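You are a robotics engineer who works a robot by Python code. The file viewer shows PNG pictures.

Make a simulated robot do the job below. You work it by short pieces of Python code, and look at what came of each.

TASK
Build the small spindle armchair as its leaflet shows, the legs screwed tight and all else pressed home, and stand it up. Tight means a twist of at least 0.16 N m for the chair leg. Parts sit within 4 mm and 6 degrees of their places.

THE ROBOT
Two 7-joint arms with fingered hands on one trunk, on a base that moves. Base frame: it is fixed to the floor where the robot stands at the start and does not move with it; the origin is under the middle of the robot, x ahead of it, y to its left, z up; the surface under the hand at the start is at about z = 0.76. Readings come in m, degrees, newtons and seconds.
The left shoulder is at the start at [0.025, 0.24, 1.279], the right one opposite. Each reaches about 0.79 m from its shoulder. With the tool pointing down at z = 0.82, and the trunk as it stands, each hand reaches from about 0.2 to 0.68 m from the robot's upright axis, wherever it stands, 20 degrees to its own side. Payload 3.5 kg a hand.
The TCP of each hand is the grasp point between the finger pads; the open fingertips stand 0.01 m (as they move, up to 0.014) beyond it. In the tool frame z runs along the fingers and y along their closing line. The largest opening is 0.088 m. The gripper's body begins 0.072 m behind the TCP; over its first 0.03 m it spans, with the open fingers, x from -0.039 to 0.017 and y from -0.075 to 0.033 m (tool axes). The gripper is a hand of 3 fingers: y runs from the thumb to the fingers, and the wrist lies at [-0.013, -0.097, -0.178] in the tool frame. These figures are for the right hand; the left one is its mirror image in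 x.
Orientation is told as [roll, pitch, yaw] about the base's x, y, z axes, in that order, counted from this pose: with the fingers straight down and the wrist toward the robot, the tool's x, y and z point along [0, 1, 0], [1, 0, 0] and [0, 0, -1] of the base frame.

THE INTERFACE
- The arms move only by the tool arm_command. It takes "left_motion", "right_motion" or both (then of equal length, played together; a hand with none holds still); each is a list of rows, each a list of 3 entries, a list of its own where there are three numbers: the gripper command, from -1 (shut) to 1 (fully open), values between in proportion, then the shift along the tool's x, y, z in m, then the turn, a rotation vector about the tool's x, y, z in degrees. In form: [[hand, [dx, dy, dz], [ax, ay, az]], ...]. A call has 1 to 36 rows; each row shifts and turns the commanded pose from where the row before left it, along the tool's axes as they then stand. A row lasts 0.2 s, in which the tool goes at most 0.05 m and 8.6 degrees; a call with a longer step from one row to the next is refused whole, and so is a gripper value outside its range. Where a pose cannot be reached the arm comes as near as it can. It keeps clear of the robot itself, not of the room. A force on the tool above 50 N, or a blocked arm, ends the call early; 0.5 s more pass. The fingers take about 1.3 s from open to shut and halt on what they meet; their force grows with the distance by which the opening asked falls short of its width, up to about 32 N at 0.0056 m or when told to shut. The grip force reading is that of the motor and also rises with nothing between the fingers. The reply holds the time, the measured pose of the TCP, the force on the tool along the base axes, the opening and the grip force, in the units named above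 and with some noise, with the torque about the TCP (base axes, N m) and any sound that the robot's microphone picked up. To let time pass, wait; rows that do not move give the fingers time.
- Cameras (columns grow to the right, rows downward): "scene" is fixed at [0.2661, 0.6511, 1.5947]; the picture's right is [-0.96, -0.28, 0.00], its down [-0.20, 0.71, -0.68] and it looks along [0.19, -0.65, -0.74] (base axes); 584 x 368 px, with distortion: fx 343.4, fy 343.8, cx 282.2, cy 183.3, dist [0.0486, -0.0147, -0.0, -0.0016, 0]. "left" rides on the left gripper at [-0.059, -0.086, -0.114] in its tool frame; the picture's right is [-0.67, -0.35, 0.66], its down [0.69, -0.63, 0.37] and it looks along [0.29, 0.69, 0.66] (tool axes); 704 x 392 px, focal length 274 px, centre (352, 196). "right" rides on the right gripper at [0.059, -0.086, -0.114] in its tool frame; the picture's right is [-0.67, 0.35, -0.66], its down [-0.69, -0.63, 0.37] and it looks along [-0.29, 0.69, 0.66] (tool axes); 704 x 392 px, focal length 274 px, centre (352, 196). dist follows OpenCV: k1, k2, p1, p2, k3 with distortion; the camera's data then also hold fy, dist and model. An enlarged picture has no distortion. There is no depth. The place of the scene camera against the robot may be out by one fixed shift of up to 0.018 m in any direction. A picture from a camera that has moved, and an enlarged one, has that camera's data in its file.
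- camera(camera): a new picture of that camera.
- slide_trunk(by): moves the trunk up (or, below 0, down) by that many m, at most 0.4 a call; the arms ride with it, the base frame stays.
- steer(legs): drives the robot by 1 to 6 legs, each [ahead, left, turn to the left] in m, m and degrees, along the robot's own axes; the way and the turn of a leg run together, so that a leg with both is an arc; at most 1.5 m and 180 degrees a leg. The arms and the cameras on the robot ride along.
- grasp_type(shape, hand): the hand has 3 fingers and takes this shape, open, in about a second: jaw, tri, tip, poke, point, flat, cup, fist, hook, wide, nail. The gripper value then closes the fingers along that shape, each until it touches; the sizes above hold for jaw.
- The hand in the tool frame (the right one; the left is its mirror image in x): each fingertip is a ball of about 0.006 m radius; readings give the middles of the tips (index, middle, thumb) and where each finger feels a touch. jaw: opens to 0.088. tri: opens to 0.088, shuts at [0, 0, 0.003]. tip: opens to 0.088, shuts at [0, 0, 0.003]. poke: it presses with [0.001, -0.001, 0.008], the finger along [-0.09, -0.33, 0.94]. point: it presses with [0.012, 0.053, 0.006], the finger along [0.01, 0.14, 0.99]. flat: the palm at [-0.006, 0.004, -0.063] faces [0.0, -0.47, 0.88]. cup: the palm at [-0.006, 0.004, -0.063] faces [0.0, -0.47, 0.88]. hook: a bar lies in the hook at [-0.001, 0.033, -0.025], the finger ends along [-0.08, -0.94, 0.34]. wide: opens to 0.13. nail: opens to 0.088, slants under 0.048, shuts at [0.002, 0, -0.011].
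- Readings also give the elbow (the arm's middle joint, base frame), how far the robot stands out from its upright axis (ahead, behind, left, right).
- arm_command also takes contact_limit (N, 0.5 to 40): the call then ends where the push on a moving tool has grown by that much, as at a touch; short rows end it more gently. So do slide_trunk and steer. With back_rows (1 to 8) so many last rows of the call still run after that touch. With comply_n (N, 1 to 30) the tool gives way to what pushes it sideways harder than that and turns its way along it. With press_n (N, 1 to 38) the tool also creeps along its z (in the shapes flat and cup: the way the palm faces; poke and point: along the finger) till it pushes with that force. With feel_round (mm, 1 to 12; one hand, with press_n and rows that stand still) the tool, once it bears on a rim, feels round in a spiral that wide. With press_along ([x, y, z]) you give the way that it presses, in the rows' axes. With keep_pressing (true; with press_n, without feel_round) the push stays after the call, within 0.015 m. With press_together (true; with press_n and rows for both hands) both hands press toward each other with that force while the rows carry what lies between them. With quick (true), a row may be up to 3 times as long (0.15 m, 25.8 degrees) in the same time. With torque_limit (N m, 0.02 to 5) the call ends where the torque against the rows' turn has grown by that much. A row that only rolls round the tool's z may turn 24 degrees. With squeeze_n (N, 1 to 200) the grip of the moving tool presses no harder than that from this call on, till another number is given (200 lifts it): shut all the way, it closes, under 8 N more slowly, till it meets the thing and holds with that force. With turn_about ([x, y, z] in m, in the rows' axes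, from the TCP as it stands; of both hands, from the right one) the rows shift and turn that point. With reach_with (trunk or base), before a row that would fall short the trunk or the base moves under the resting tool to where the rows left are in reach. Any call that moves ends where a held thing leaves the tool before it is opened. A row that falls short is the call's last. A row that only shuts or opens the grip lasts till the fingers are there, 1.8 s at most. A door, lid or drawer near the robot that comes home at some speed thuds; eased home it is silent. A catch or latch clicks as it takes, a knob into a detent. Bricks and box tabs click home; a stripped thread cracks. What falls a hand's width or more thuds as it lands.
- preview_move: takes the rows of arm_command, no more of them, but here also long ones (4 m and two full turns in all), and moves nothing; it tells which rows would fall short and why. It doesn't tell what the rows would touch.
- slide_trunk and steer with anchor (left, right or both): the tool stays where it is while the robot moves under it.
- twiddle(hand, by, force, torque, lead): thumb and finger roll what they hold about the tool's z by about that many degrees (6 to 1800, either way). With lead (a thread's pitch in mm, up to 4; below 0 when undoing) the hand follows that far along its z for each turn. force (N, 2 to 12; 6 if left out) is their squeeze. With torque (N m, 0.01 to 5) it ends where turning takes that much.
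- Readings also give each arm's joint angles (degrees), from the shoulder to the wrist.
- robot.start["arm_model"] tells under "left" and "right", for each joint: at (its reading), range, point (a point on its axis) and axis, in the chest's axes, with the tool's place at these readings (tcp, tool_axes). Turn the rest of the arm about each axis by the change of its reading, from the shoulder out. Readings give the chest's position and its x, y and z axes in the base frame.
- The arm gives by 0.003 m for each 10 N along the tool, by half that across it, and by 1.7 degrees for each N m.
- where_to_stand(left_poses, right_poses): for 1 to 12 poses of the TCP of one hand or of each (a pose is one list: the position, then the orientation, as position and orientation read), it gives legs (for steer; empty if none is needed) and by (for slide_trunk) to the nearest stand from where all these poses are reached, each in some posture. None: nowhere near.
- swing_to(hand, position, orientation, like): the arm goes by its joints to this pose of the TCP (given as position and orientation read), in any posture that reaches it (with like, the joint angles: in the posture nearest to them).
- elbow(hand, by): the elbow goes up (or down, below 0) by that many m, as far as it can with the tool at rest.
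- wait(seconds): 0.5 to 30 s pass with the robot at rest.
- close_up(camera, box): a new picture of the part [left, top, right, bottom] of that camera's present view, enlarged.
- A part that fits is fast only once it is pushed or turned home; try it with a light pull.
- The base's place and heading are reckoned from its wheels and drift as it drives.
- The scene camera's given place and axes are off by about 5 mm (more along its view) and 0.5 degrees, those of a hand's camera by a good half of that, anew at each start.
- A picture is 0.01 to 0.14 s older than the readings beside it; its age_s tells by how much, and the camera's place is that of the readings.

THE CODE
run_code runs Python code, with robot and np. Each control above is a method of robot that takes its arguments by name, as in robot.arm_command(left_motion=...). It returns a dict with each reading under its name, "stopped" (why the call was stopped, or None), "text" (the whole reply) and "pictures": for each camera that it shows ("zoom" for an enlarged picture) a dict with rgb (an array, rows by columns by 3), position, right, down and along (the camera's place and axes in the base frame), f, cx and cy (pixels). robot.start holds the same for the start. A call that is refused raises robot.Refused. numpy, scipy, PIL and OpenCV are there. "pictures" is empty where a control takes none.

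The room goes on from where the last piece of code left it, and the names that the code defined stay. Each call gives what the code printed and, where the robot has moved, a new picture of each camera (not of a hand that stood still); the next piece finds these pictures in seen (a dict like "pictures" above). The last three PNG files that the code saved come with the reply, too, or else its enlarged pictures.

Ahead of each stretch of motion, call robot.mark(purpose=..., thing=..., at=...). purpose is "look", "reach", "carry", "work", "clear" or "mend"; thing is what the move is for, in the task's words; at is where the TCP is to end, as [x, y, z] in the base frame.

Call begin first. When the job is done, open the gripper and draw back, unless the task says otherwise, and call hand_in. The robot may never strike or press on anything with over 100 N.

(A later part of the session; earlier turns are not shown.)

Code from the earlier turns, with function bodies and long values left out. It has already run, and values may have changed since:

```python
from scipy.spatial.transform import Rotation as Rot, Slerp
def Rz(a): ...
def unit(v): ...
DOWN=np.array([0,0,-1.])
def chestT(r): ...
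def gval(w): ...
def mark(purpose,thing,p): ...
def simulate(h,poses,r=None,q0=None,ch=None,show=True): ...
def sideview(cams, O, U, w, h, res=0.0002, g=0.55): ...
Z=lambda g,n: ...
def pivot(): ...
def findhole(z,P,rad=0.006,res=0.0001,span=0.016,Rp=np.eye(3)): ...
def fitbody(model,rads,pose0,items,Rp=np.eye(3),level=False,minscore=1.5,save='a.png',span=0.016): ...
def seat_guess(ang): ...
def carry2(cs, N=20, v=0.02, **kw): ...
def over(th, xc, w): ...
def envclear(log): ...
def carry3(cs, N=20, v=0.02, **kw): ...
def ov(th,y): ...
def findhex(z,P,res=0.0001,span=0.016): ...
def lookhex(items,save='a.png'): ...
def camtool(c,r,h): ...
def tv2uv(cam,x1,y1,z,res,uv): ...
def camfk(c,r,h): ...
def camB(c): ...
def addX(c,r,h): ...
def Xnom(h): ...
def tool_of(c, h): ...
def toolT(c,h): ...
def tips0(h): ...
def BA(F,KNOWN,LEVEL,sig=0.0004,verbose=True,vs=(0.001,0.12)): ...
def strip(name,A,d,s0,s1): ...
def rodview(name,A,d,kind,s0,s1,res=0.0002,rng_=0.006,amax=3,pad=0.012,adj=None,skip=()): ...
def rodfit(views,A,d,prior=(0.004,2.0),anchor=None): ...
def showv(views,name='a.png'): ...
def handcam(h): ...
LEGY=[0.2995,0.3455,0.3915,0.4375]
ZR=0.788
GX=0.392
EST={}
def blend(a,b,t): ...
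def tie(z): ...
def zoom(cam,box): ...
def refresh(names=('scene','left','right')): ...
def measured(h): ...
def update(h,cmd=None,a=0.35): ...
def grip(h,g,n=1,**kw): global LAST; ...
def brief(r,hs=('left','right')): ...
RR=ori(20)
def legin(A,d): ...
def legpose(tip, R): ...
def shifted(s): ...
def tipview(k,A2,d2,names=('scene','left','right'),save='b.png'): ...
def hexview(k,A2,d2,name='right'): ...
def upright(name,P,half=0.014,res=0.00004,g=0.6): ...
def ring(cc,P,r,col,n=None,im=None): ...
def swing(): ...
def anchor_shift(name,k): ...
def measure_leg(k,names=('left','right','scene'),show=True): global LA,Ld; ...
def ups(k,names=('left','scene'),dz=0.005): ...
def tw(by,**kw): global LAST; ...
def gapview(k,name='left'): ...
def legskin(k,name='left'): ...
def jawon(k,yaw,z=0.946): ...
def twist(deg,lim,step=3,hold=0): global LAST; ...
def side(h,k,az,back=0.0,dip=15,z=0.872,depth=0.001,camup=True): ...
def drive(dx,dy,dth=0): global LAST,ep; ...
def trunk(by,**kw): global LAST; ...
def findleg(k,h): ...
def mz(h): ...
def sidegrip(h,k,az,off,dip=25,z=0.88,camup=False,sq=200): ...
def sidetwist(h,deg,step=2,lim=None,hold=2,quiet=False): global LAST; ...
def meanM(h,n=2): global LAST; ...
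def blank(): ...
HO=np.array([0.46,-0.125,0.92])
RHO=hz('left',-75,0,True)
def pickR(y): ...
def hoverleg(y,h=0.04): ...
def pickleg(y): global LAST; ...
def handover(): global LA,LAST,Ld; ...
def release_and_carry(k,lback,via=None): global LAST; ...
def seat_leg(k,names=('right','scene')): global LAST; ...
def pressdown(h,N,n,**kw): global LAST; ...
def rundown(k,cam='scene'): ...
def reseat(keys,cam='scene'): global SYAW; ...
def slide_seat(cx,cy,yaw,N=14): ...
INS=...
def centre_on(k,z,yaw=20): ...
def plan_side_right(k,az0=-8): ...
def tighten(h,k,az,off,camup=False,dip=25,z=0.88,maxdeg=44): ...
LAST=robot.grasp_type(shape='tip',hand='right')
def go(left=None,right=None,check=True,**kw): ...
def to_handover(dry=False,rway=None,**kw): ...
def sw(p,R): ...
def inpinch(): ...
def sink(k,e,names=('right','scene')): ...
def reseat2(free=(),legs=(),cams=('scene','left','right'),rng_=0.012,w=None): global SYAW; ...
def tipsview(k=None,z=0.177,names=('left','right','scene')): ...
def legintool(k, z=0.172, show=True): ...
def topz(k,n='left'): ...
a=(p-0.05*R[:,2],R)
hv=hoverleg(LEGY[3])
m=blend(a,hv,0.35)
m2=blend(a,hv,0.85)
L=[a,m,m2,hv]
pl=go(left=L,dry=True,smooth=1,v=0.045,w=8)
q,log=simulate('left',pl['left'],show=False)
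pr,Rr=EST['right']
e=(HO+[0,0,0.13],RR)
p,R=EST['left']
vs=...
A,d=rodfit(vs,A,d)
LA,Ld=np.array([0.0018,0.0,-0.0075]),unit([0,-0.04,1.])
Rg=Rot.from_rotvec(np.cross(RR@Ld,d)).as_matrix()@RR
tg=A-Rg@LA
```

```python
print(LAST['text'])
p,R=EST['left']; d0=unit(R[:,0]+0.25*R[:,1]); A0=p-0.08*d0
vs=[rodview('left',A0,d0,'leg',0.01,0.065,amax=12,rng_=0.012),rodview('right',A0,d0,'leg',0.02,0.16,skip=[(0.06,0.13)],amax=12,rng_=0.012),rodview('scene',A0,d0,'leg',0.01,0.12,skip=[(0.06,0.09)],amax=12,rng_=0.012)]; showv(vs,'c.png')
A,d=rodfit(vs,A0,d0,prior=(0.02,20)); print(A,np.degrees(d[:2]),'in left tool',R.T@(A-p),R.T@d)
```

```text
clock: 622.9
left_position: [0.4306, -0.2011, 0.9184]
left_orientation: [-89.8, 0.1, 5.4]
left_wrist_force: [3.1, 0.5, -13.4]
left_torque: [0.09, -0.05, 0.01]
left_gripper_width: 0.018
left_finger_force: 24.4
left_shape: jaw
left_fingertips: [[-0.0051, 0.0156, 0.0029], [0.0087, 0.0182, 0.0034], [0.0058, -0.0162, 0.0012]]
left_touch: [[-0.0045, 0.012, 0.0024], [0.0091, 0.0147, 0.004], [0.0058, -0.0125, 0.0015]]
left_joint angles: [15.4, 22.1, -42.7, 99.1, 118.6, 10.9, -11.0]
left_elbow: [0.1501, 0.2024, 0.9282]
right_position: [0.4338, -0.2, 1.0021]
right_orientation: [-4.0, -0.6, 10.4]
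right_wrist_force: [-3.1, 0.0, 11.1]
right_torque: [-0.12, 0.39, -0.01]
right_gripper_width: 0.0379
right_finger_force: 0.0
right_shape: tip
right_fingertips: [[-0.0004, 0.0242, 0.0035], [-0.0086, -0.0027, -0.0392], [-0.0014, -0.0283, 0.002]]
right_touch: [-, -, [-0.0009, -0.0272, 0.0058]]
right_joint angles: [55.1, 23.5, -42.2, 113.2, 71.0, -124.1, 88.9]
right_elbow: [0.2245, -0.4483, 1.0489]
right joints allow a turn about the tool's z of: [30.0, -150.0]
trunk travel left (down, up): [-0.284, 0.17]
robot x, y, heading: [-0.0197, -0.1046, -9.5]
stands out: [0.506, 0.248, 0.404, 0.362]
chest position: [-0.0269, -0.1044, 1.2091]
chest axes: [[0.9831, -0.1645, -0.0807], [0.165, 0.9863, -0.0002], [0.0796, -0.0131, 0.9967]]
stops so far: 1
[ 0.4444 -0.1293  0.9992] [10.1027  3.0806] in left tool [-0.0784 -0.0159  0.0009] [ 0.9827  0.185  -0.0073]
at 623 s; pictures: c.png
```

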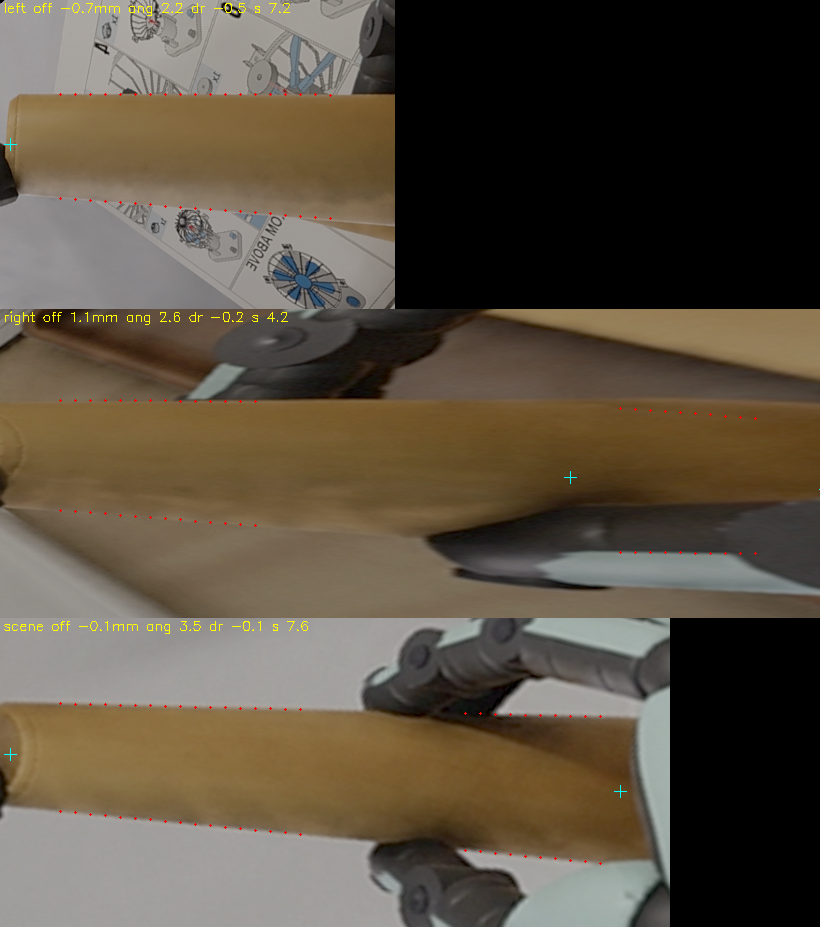

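```python
pr,Rr=EST['right']; mark('mend','chair leg',pr+[0,0,0.025]); go(right=[(pr+[0,0,0.025],RR)],v=0.012,gr=gval(0.04)); update('left')
refresh(); A0,d0=A+[0,0,0.004],d
vs=[rodview('left',A0,d0,'leg',0.003,0.065,amax=8,rng_=0.01),rodview('right',A0,d0,'leg',0.01,0.16,skip=[(0.06,0.13)],amax=8,rng_=0.01),rodview('scene',A0,d0,'leg',0.005,0.12,skip=[(0.06,0.09)],amax=8,rng_=0.01)]
A,d=rodfit(vs,A0,d0,prior=(0.02,20))
vs=[rodview('left',A,d,'leg',0.003,0.065),rodview('right',A,d,'leg',0.01,0.16,skip=[(0.06,0.13)]),rodview('scene',A,d,'leg',0.005,0.12,skip=[(0.06,0.09)])]; showv(vs,'c.png')
A,d=rodfit(vs,A,d); p,R=EST['left']; print(A,np.degrees(d[:2]),'in left tool',R.T@(A-p),R.T@d,LAST['left_touch'],LAST['left_fingertips'])
```

```text
t 624.2 stopped: None | trunk [-0.284, 0.17]
  right T [ 0.4652 -0.1234  1.0239] rpy [ 0.3 -0.2 19.7] F [ 0.3 -0.2  0.1] M [0.01 0.01 0.03] w 0.0385 grip 0.0 q [56, 24, -38, 114, 76, -125, 90]
   off target right [ 1.5 -0.8 -2.6] mm [ 0.3 -0.1 -0.3] elbow [ 0.2996 -0.4074  1.0538]
[ 0.4594 -0.1222  1.0053] [ 2.6026 -4.2059] in left tool [-0.0827  0.0003 -0.0008] [0.9964 0.0256 0.0807] [[-0.0049, 0.0124, 0.0028], [0.0073, 0.0096, 0.0023], [-0.0072, -0.0139, 0.0018]] [[-0.0051, 0.0156, 0.0029], [0.0087, 0.0119, 0.0023], [-0.008, -0.0183, 0.0015]]
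at 624 s; pictures: scene, right, left, c.png
```

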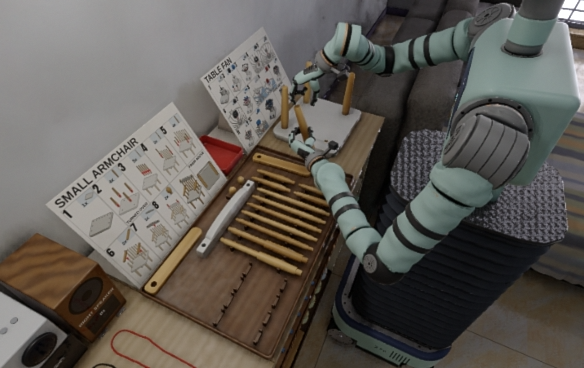

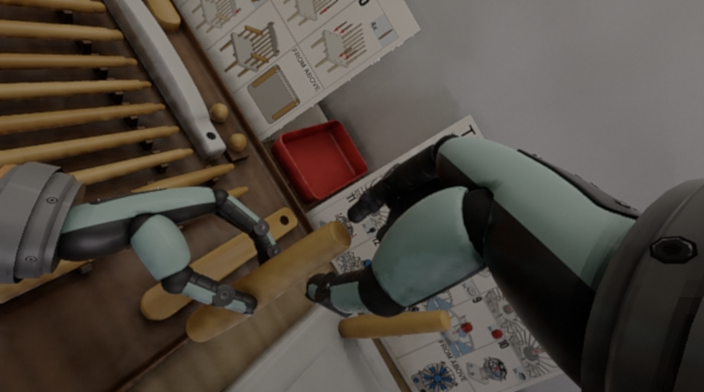

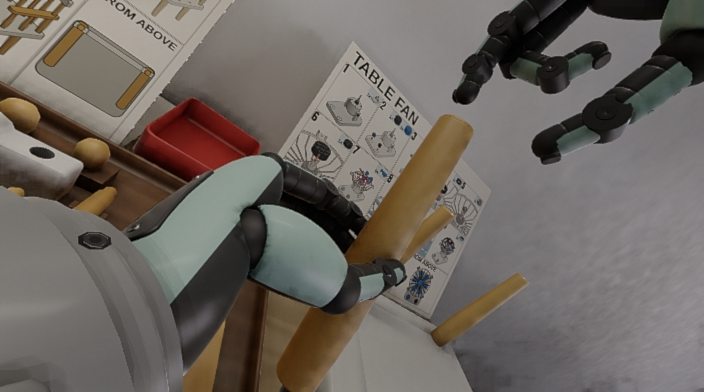

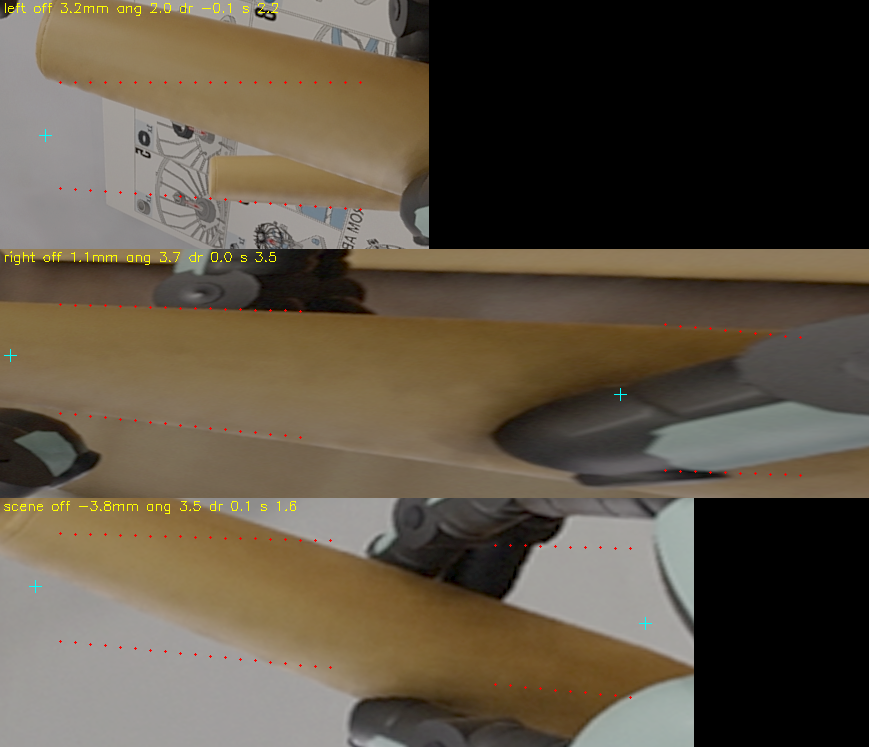

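```python
def leg_in_left(d0,s_grip=0.085,show=True):
    p,R=EST['left']; A=p+0.002*R[:,2]-s_grip*d0; d=d0
    for am,rg,pri in ((8,0.01,(0.02,20)),(3,0.005,(0.004,3))):
        vs=[rodview('left',A,d,'leg',0.003,0.065,amax=am,rng_=rg),rodview('right',A,d,'leg',0.01,0.17,skip=[(0.065,0.12)],amax=am,rng_=rg),rodview('scene',A,d,'leg',0.005,0.13,skip=[(0.06,0.095)],amax=am,rng_=rg)]
        A,d=rodfit([v for v in vs if v['score']>3.5],A,d,prior=pri)
    if show: showv(vs,'c.png')
    print('foot',A,'tilt',np.round(np.degrees(d[:2]),1),'in left tool',R.T@(A-p),R.T@d,[round(float(v['score']),1) for v in vs]); return A,d,min(v['score'] for v in vs)
p,R=EST['left']; A,d,sc=leg_in_left(unit(R[:,0]-0.25*R[:,1]+0.08*R[:,2]))
```

```text
foot [ 0.4806 -0.1181  1.0046] tilt [-16.8  -5.5] in left tool [-0.082   0.0218  0.0007] [ 0.9512 -0.3082  0.0145] [7.4, 4.8, 6.0]
at 624 s; pictures: c.png
```

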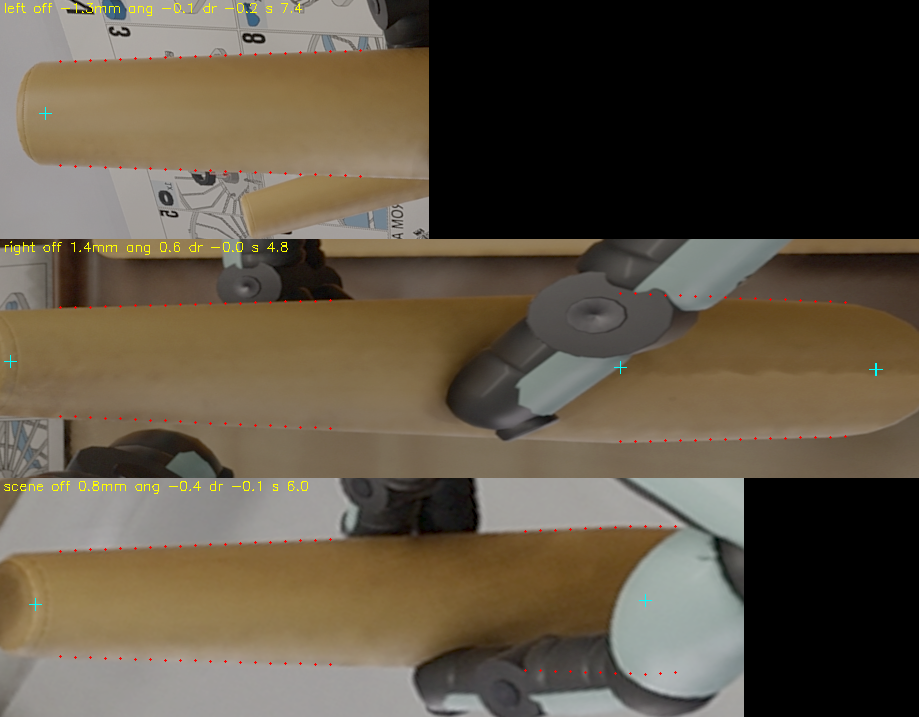

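```python
p,R=EST['left']; Q=Rot.from_rotvec(unit(np.cross(d,DOWN))*np.arccos(d@DOWN)).as_matrix(); dl=R.T@d
t=(p+[0.004,0,-0.008],Q@R); mark('mend','chair leg',t[0]); go(left=[t],v=0.01,w=4)
refresh(); A,d,sc=leg_in_left(EST['left'][1]@dl,s_grip=0.087); print(LAST['left_touch'],LAST['left_fingertips'])
```

```text
t 625.7 stopped: None | trunk [-0.284, 0.17]
  left T [ 0.4627 -0.1249  0.9133] rpy [-89.2 -17.9  14.8] F [-0.4  0.2 -0.7] M [ 0.05 -0.   -0.01] w 0.0183 grip 24.7 q [4, -3, -16, 89, 120, -28, -31]
     touch [[-0.0059, 0.0113, 0.0023], [0.0093, 0.0117, 0.0029], [0.0, -0.0144, 0.0018]]
   off target left [-0.6 -1.4 -1. ] mm [-0.   0.  -0.3] elbow [0.0552 0.1085 0.906 ]
numpy/_core/fromnumeric.py:3860: RuntimeWarning: Mean of empty slice.
  return _methods._mean(a, axis=axis, dtype=dtype,
numpy/_core/_methods.py:144: RuntimeWarning: invalid value encountered in scalar divide
  ret = ret.dtype.type(ret / rcount)
Traceback (most recent call last):
  File "code129", line 3, in <module>
    refresh(); A,d,sc=leg_in_left(EST['left'][1]@dl,s_grip=0.087); print(LAST['left_touch'],LAST['left_fingertips'])
                      ~~~~~~~~~~~^^^^^^^^^^^^^^^^^^^^^^^^^^^^^^^^
  File "code128", line 5, in leg_in_left
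    A,d=rodfit([v for v in vs if v['score']>3.5],A,d,prior=pri)
                                 ~^^^^^^^^^
TypeError: 'NoneType' object is not subscriptable
at 626 s; pictures: scene, left, 1439_zoom.png, 1440_zoom.png, 1441_zoom.png
```

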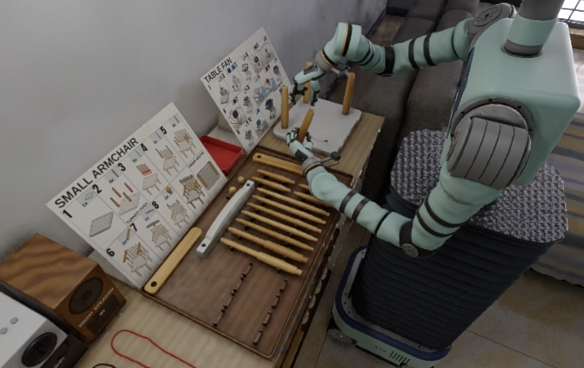

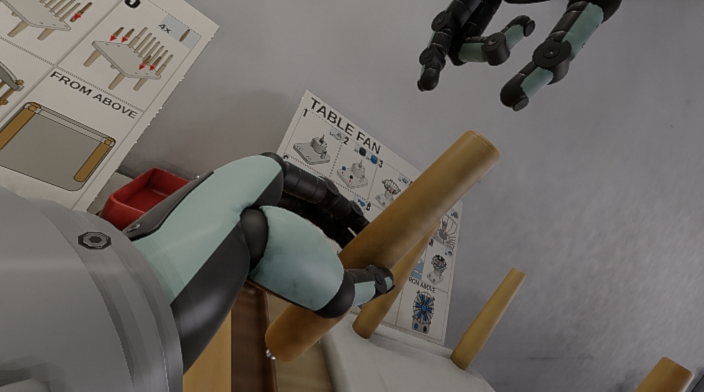

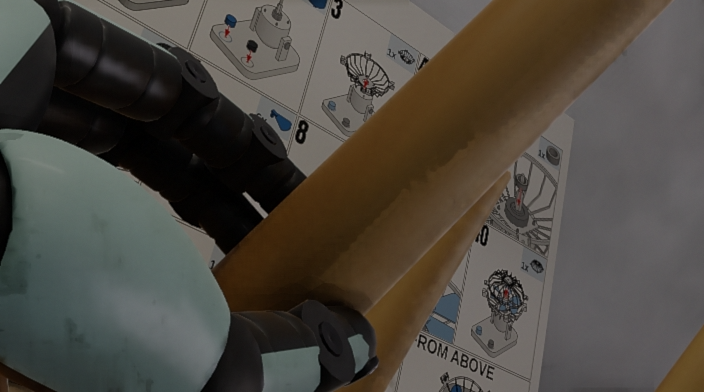

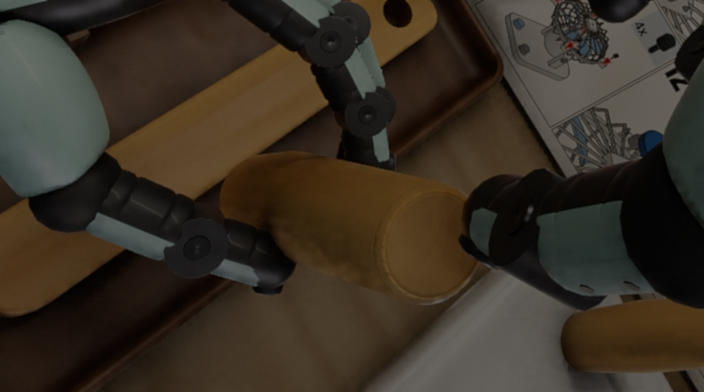

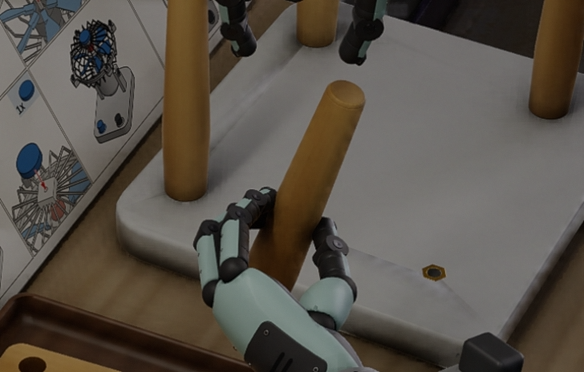

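```python
for i in range(4):
    LAST=robot.wait(seconds=0.5); print(LAST['clock'],LAST['left_fingertips'],LAST['left_finger_force'])
refresh(); A,d,sc=leg_in_left(EST['left'][1][:,0],s_grip=0.087)
```

```text
626.2 [[-0.0051, 0.0156, 0.0029], [0.009, 0.0162, 0.0028], [0.0, -0.0174, 0.0018]] 25.1
626.7 [[-0.0051, 0.0156, 0.0029], [0.009, 0.0162, 0.0028], [0.0, -0.0174, 0.0018]] 24.7
627.2 [[-0.0051, 0.0156, 0.0029], [0.009, 0.0162, 0.0028], [0.0, -0.0174, 0.0018]] 24.8
627.8 [[-0.0051, 0.0156, 0.0029], [0.009, 0.0162, 0.0028], [0.0, -0.0174, 0.0018]] 25.5
foot [ 0.4403 -0.1314  0.9979] tilt [15.   3.7] in left tool [-0.0869  0.0029  0.0003] [ 0.999  -0.0397  0.0196] [6.1, 4.7, 7.3]
at 628 s; pictures: scene, c.png
```

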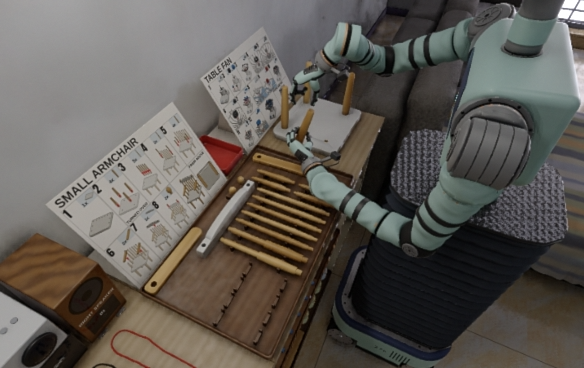

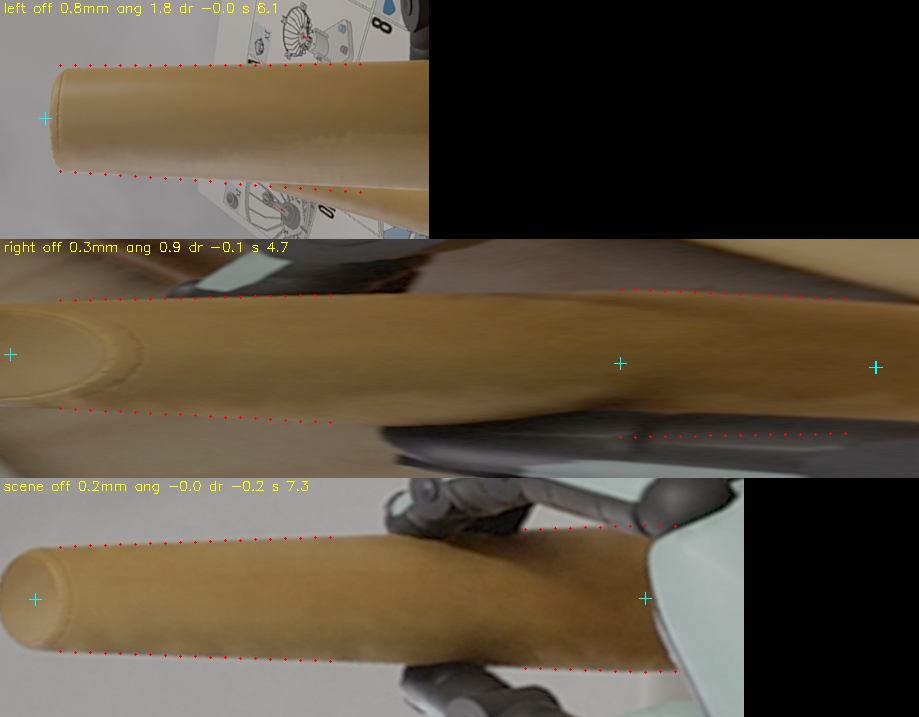

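```python
A=A+0.003*d; LA,Ld=np.array([0.0018,0.0,-0.008]),unit([0,-0.04,1.])
Rg=Rot.from_rotvec(unit(np.cross(RR@Ld,d))*np.arccos((RR@Ld)@d)).as_matrix()@RR; tg=A-Rg@LA
W=[(tg-d*0.028,Rg),(tg-d*0.018,Rg)]; go(right=W+[(tg,Rg)],dry=True,quiet=True)
mark('reach','chair leg',tg); go(right=W,gr=gval(0.038),v=0.015,w=6,quiet=True)
refresh(); A2,d2,sc=leg_in_left(d,s_grip=0.084); print(A2-A)
if sc>4 and np.linalg.norm(np.cross(A2-A,d))<0.004:
    tg=tg+(A2-A)-d*((A2-A)@d); go(right=[(tg,Rg)],v=0.012,contact_limit=3)
    x,v=inpinch(); refresh(); SH={}; tipsview()
```

```text
right err 0.0000 margin 16 body 0.132 low elbow [ 0.2466 -0.4446  1.0093] q end [  43.   29.  -47.  126.   42. -104.   83.]
    room clearance of forearm (0.166, array([ 0.2466, -0.4446,  1.0093]), 'sofa')
5 rows; ['every row is in reach']
foot [ 0.442  -0.1314  0.9952] tilt [14.5  3.1] in left tool [-0.0839  0.0037  0.0007] [ 0.9983 -0.0513  0.0284] [6.8, 4.4, 7.5]
[ 0.0009 -0.0002  0.0002]
t 630.2 stopped: None | trunk [-0.284, 0.17]
  right T [ 0.4452 -0.1321  0.9843] rpy [ -1.6 -17.6  20.4] F [ 0.4 -0.6 -1. ] M [-0.01  0.02  0.01] w 0.0371 grip 0.2 q [43, 29, -47, 127, 42, -105, 83]
   off target right [ 0.8  0.4 -1.8] mm [-0.   0.2  0.1] elbow [ 0.2481 -0.4475  1.0121]
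leg at pinch x mm 1.4 y -0.6 score 4.5
at 630 s; pictures: scene, right, c.png, b.png
```

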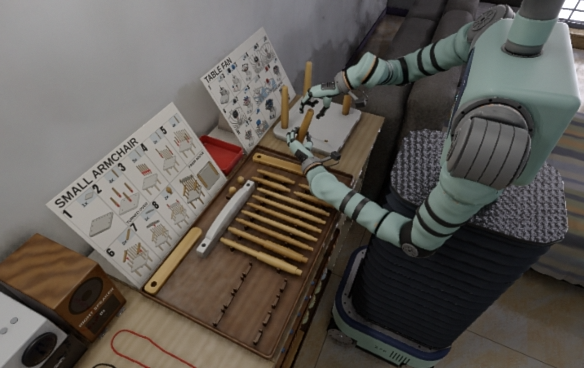

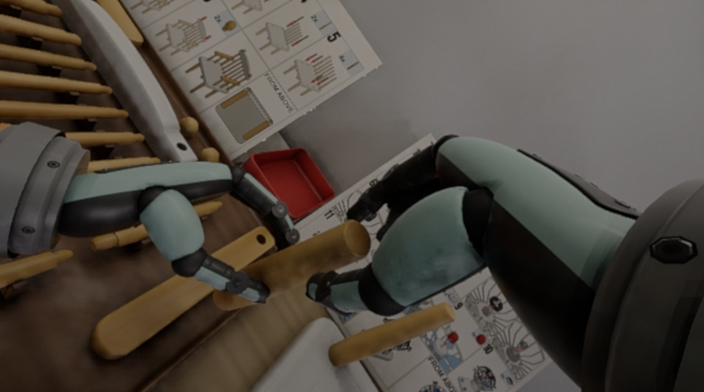

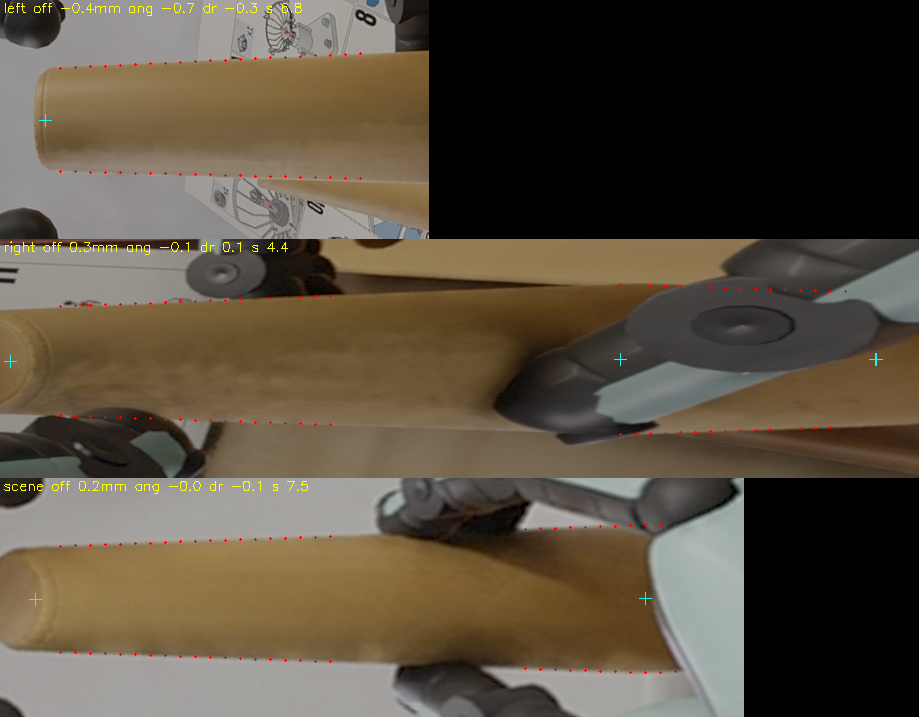

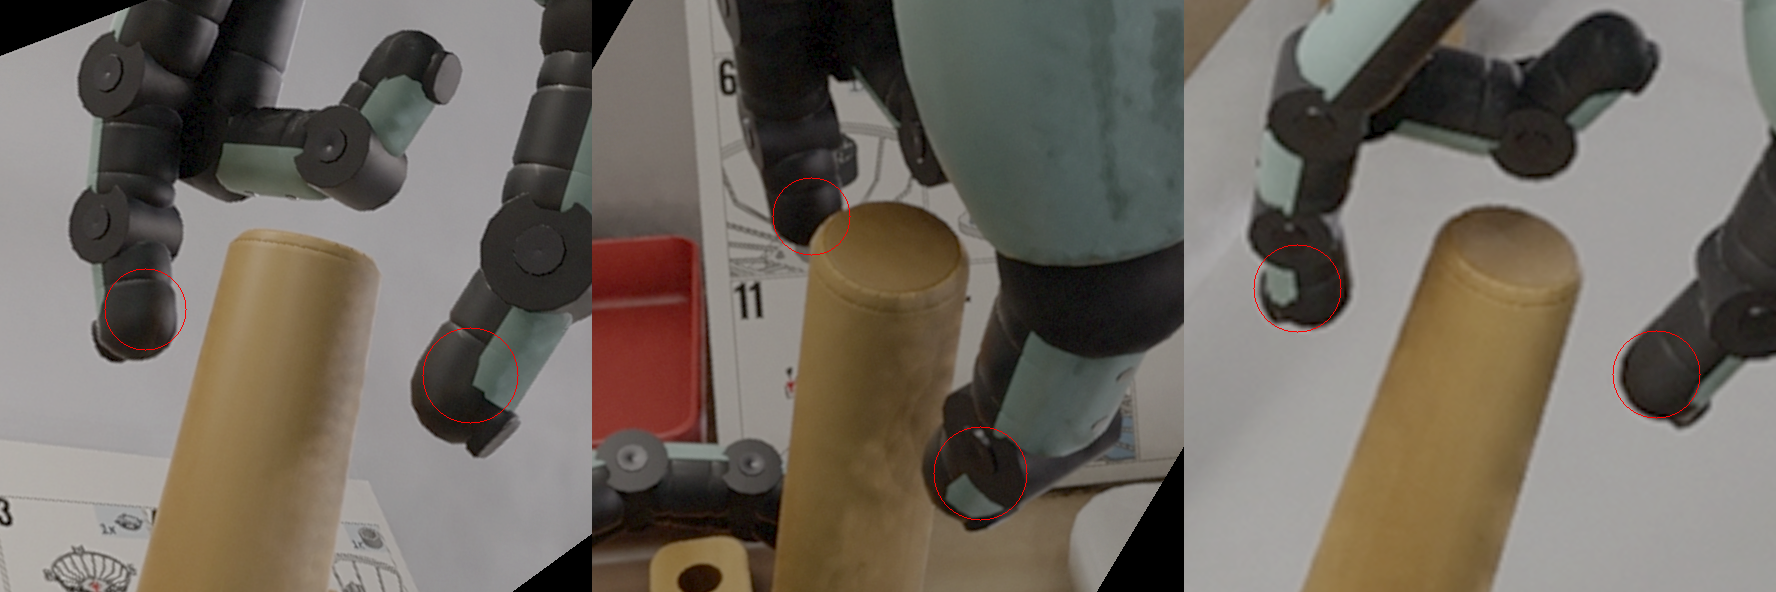

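```python
grip('right',-1,n=3,squeeze_n=15); x,v=inpinch(); refresh(); tipsview()
```

```text
t 631.9 stopped: None | trunk [-0.284, 0.17]
  right T [ 0.4452 -0.1325  0.984 ] rpy [ -1.6 -17.7  20.4] F [0.1 1.  0. ] mean [0.28 0.22 0.09] M [-0.   -0.03  0.05] w 0.0141 grip 12.2 q [42, 30, -47, 127, 42, -104, 83]
     touch [[-0.0006, 0.0091, 0.0035], None, [-0.0029, -0.0105, 0.0027]]
     tips [[0.001, 0.0115, 0.0025], [-0.0069, -0.0031, -0.0443], [-0.0032, -0.0145, 0.0018]]
leg at pinch x mm -2.7 y -1.5 score 4.7
at 632 s; pictures: scene, right, b.png
```

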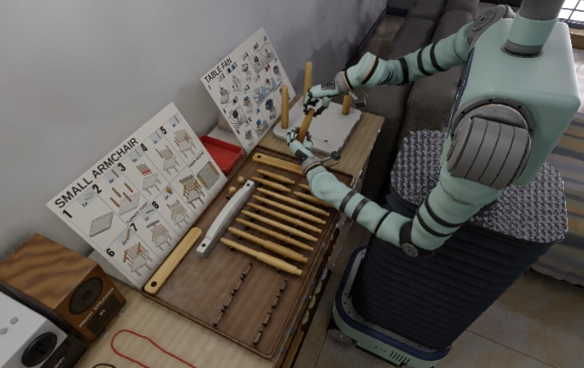

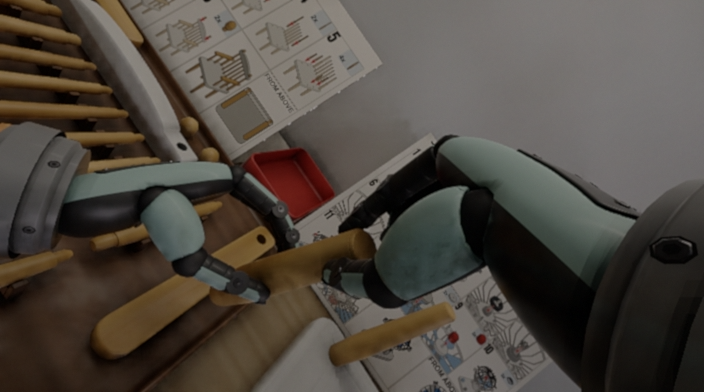

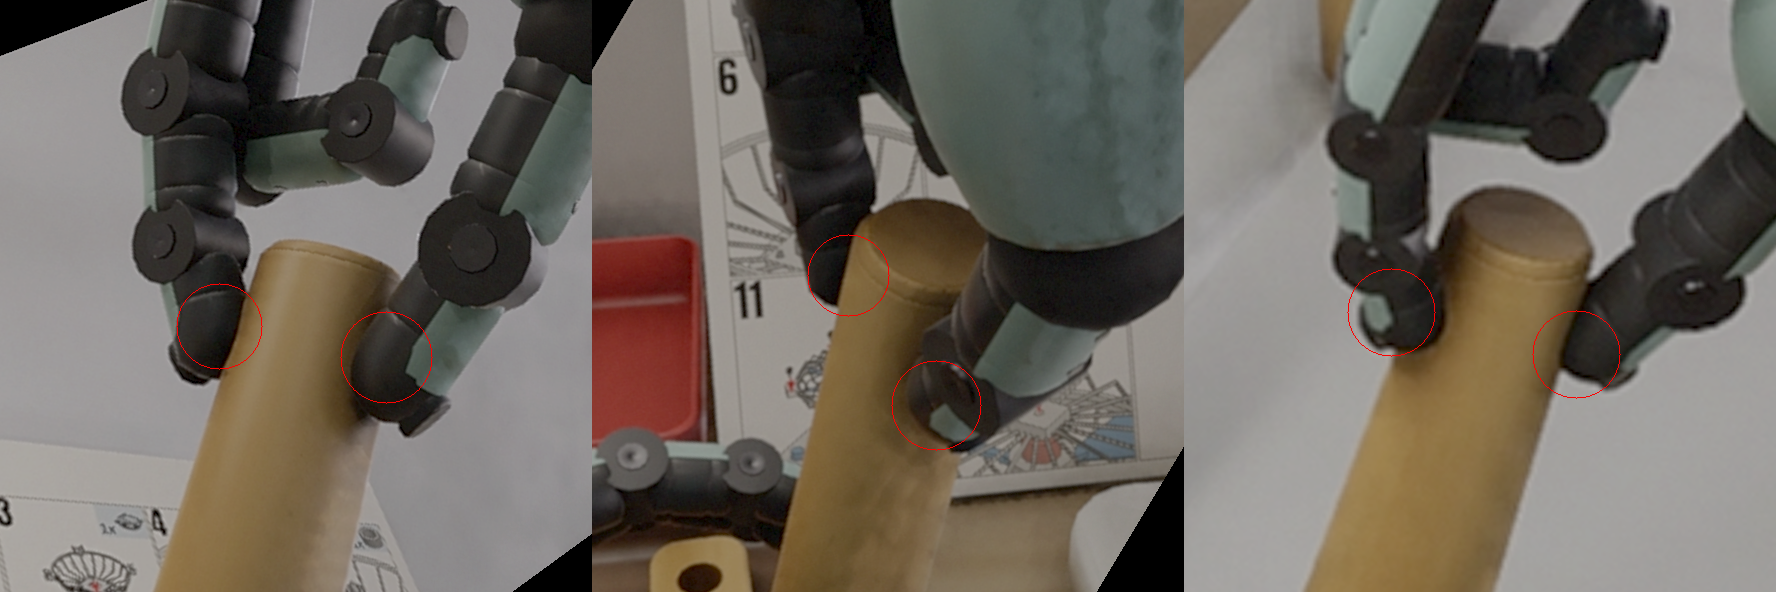

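```python
for i in range(2):
    LAST=robot.wait(seconds=0.5); print(LAST['clock'],LAST['right_fingertips'],LAST['right_touch'],LAST['right_finger_force']); x,v=inpinch()
```

```text
632.4 [[0.0044, 0.0117, 0.0038], [-0.0075, -0.0028, -0.0481], [0.0005, -0.0152, 0.0022]] [[0.0029, 0.0094, 0.0036], None, [-0.0002, -0.0103, 0.0033]] 6.9
leg at pinch x mm 0.2 y -1.7 score 4.8
Traceback (most recent call last):
  File "code133", line 2, in <module>
    LAST=robot.wait(seconds=0.5); print(LAST['clock'],LAST['right_fingertips'],LAST['right_touch'],LAST['right_finger_force']); x,v=inpinch()
                                                                               ~~~~^^^^^^^^^^^^^^^
KeyError: 'right_touch'
at 633 s; pictures: scene, 1504_zoom.png
```

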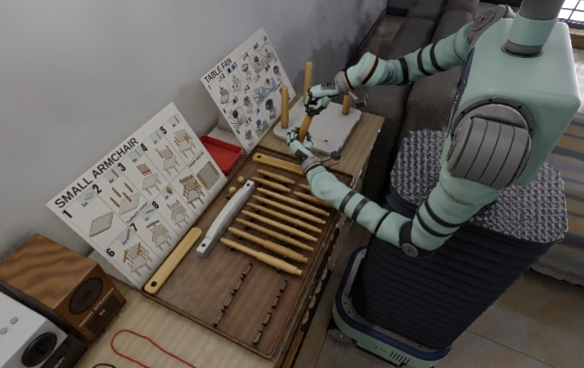

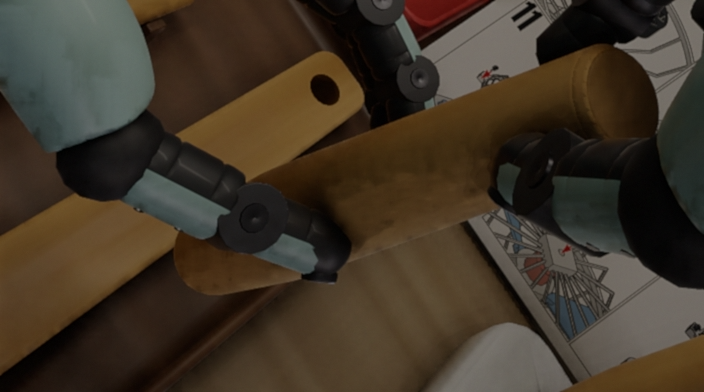

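```python
print(LAST['text']); refresh(); tipsview(); x,v=inpinch()
```

```text
clock: 632.9
left_position: [0.4333, -0.2035, 0.9144]
left_orientation: [-89.0, -17.8, 5.0]
left_wrist_force: [-0.1, -0.7, -0.2]
left_mean force: [0.18, -1.22, -1.26]
left_torque: [0.09, -0.01, 0.07]
left_gripper_width: 0.0179
left_finger_force: 25.5
left_shape: jaw
left_fingertips: [[-0.0046, 0.0139, 0.0027], [0.009, 0.0154, 0.0028], [0.0004, -0.0183, 0.0011]]
left_touch: [[-0.0043, 0.012, 0.0022], [0.0093, 0.012, 0.0034], [0.0, -0.0142, 0.0013]]
left_joint angles: [4.5, -3.0, -16.1, 89.3, 119.3, -28.1, -31.1]
left_elbow: [0.0726, 0.1014, 0.907]
right_position: [0.4144, -0.2077, 0.9846]
right_orientation: [-1.6, -17.7, 10.7]
right_wrist_force: [0.0, 1.3, 0.0]
right_mean force: [0.35, 1.27, 0.56]
right_torque: [0.01, -0.03, -0.01]
right_gripper_width: 0.012
right_finger_force: 6.5
right_shape: tip
right_fingertips: [[0.0021, 0.0025, 0.0007], [-0.007, -0.002, -0.0495], [0.0041, -0.0067, -0.0005]]
right_joint angles: [42.6, 29.6, -46.9, 126.7, 42.0, -104.4, 83.3]
right_elbow: [0.1673, -0.4846, 1.0114]
trunk travel left (down, up): [-0.284, 0.17]
robot x, y, heading: [-0.0197, -0.1046, -9.5]
stands out: [0.509, 0.248, 0.297, 0.412]
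chest position: [-0.0256, -0.1065, 1.208]
chest axes: [[0.9831, -0.1645, -0.0804], [0.165, 0.9863, 0.0003], [0.0792, -0.0135, 0.9968]]
stops so far: 1
leg at pinch x mm -11.4 y -2.1 score 3.8
at 633 s; pictures: b.png
```

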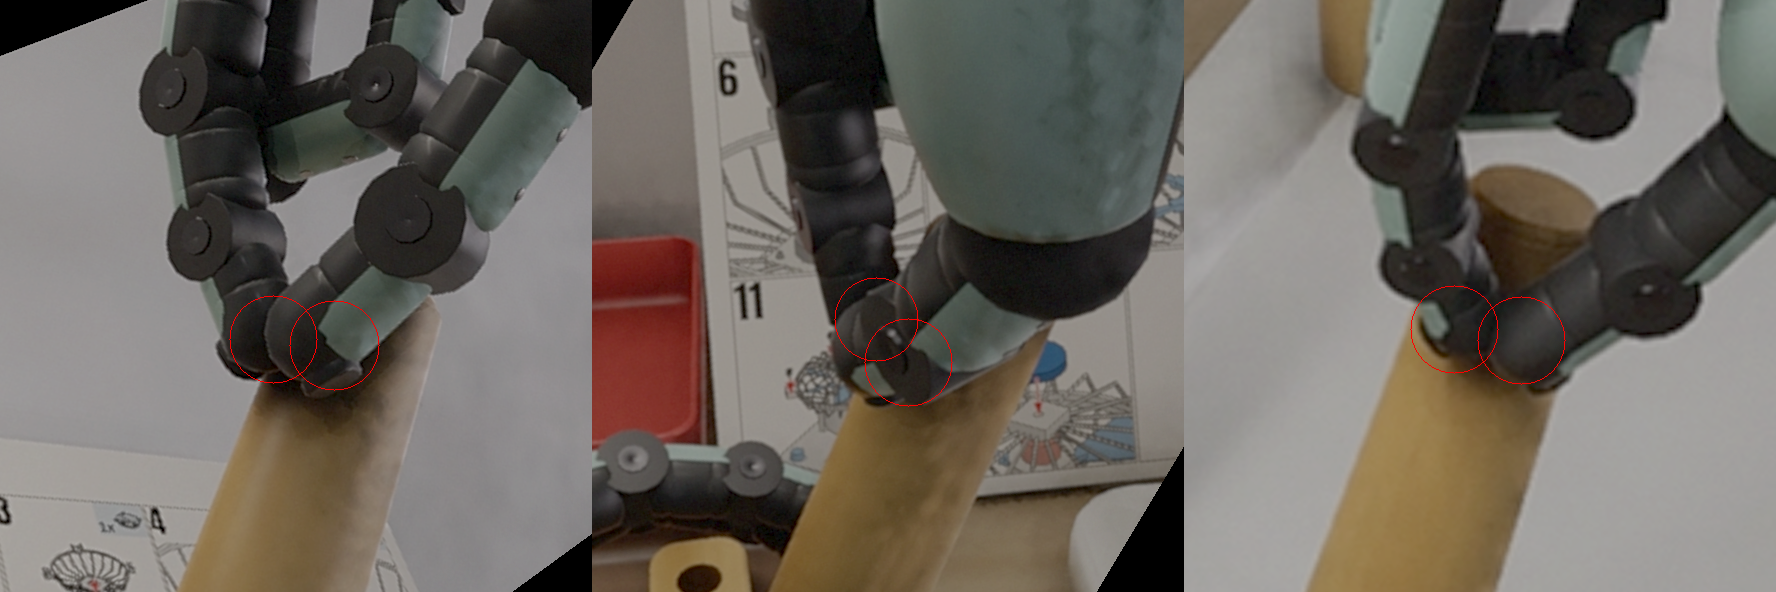

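```python
reseat2(['NL'],['FL','FR','NR'],cams=('scene',),rng_=0.008)
pr,Rr=EST['right']; mark('mend','chair leg',INS['NL']+[0,0,0.25]); grip('right',gval(0.045),n=1); update('right')
refresh(); p,R=EST['left']; A,d,sc=leg_in_left(R@unit([1,-0.04,0.02]),s_grip=0.084)
LLA,LLd=R.T@(A-p),R.T@d
def lpose(tip,R):
    w=np.cross(R@LLd,DOWN); R2=Rot.from_rotvec(unit(w)*np.arcsin(np.linalg.norm(w))).as_matrix()@R; return (np.asarray(tip)-R2@(LLA+0.1855*LLd),R2)
t1=lpose(INS['NL']+[0,0,0.03],RHO); t2=lpose(INS['NL']+[0,0,0.007],RHO); rtop=(INS['NL']+[0,0,0.1855+0.055],RR)
L=[(p+[0,0,0.002],R),t1,t2]; Rw_=[(pr-0.04*Rr[:,2],Rr),(rtop[0]+[0,0,0.02],RR),rtop]
go(left=L,right=Rw_,dry=True,v=0.03,w=5)
```

```text
seat [ 0.5031 -0.3627 -2.7992] res ['NL'] [('FL', 'scene'), ('FR', 'scene')] [-0.4 -0.2  0.7 -0.2 -0. ] moved {'FL': [0.0, -0.3], 'FR': [-0.1, -0.3], 'NL': [0.0, -0.2], 'NR': [-0.1, -0.2]}
t 634.2 stopped: None | trunk [-0.284, 0.17]
  right T [ 0.4448 -0.1328  0.9845] rpy [ -1.6 -17.7  20.4] F [-0.6 -0.1 -0.3] mean [0.17 0.58 0.16] M [ 0.01 -0.02  0.04] w 0.0449 grip 0.0 q [42, 30, -47, 127, 42, -104, 83]
     tips [[0.0, 0.0296, 0.0028], [-0.0068, -0.0032, -0.0389], [-0.0003, -0.0291, 0.0028]]
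foot [ 0.4501 -0.1316  0.9969] tilt [8.4 3.5] in left tool [-0.0832  0.0116  0.003 ] [ 0.9879 -0.1549 -0.0061] [7.2, 5.3, 7.5]
left err 0.0001 margin 3 body -0.045 low elbow [0.0585 0.1105 0.9055] q end [  1. -20. -24.  79. 119. -19. -46.]
    room clearance of forearm (0.024, array([ 0.2871, -0.1138,  0.869 ]), 'table')
right err 0.0000 margin 10 body 0.140 low elbow [ 0.2535 -0.4423  1.0114] q end [  40.   44.  -22.  132.   88. -122.   82.]
    room clearance of forearm (0.148, array([ 0.23  , -0.5237,  1.0485]), 'sofa')
8 rows; ["left hand would fall short: row 6, 7 (row 6: the arm would meet the robot's body; short by 0.009 m and 1.0 degrees; another posture of the arm reaches the last pose; with reach_with the robot looks for a place from which the rows are in reach)", 'left fingertips at the last pose, as now bent (base frame): [[0.387, -0.333, 0.901], [0.388, -0.333, 0.889], [0.354, -0.335, 0.896]]', 'right fingertips at the last pose, as now bent (base frame): [[0.398, -0.328, 1.026], [0.368, -0.34, 1.069], [0.341, -0.338, 1.026]]']
at 634 s; pictures: scene, right, c.png
```

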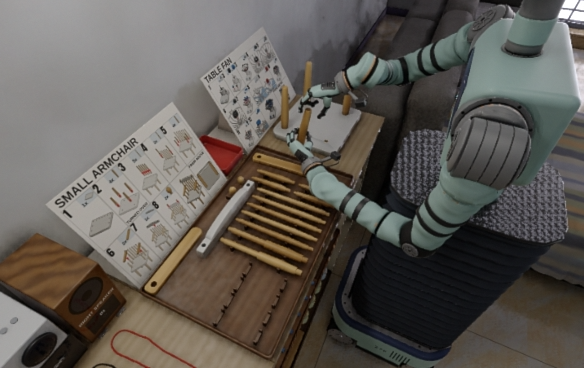

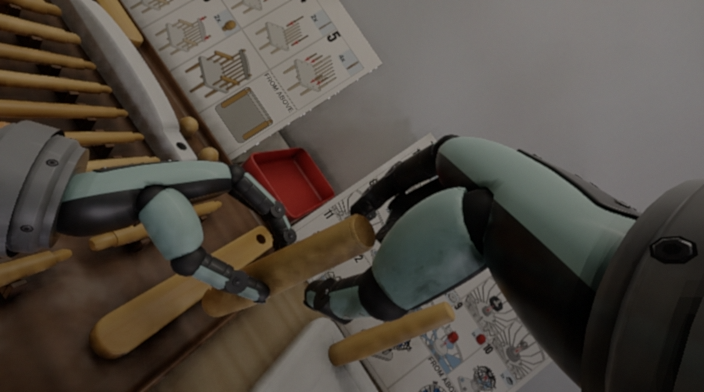

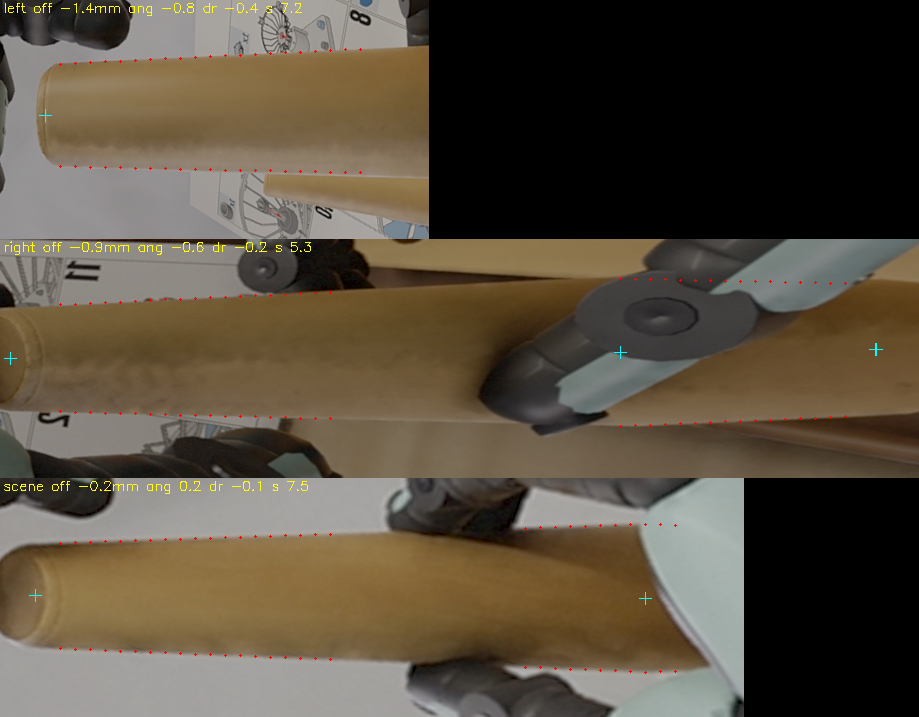

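```python
print(LAST['left_fingertips'])
for dl_ in (-15,-25,-35,-45):
    Rl=Rz(dl_)@RHO; t1=lpose(INS['NL']+[0,0,0.03],Rl); t2=lpose(INS['NL']+[0,0,-0.011],Rl); print(dl_)
    go(left=[(p+[0,0,0.002],R),t1,t2],dry=True,v=0.03,w=5,quiet=True)
```

```text
[[-0.0003, 0.0144, 0.0037], [0.0114, 0.0133, 0.0028], [-0.0014, -0.0176, 0.0013]]
-15
left err 0.0001 margin 12 body -0.038 low elbow [0.0613 0.1109 0.9057] q end [ 12. -11. -25.  71. 120. -31. -29.]
    room clearance of forearm (0.006, array([ 0.3305, -0.0838,  0.8509]), 'table')
8 rows; ['every row is in reach']
-25
left err 0.0001 margin 17 body -0.012 low elbow [0.0644 0.1147 0.9058] q end [ 19.  -6. -27.  66. 126. -39. -22.]
    room clearance of forearm (0.006, array([ 0.3632, -0.0705,  0.8509]), 'table')
8 rows; ['every row is in reach']
-35
left err 0.0000 margin 19 body 0.003 low elbow [0.0651 0.1165 0.9057] q end [ 27.  -4. -28.  58. 133. -50. -18.]
    room clearance of forearm (0.006, array([ 0.3977, -0.0631,  0.8509]), 'table')
10 rows; ['every row is in reach']
-45
left err 0.0001 margin 19 body 0.004 low elbow [0.0655 0.1176 0.9057] q end [ 36.  -4. -28.  45. 141. -64. -15.]
    room clearance of forearm (0.006, array([ 0.4329, -0.0618,  0.8509]), 'table')
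12 rows; ['every row is in reach']
at 634 s; pictures: scene
```

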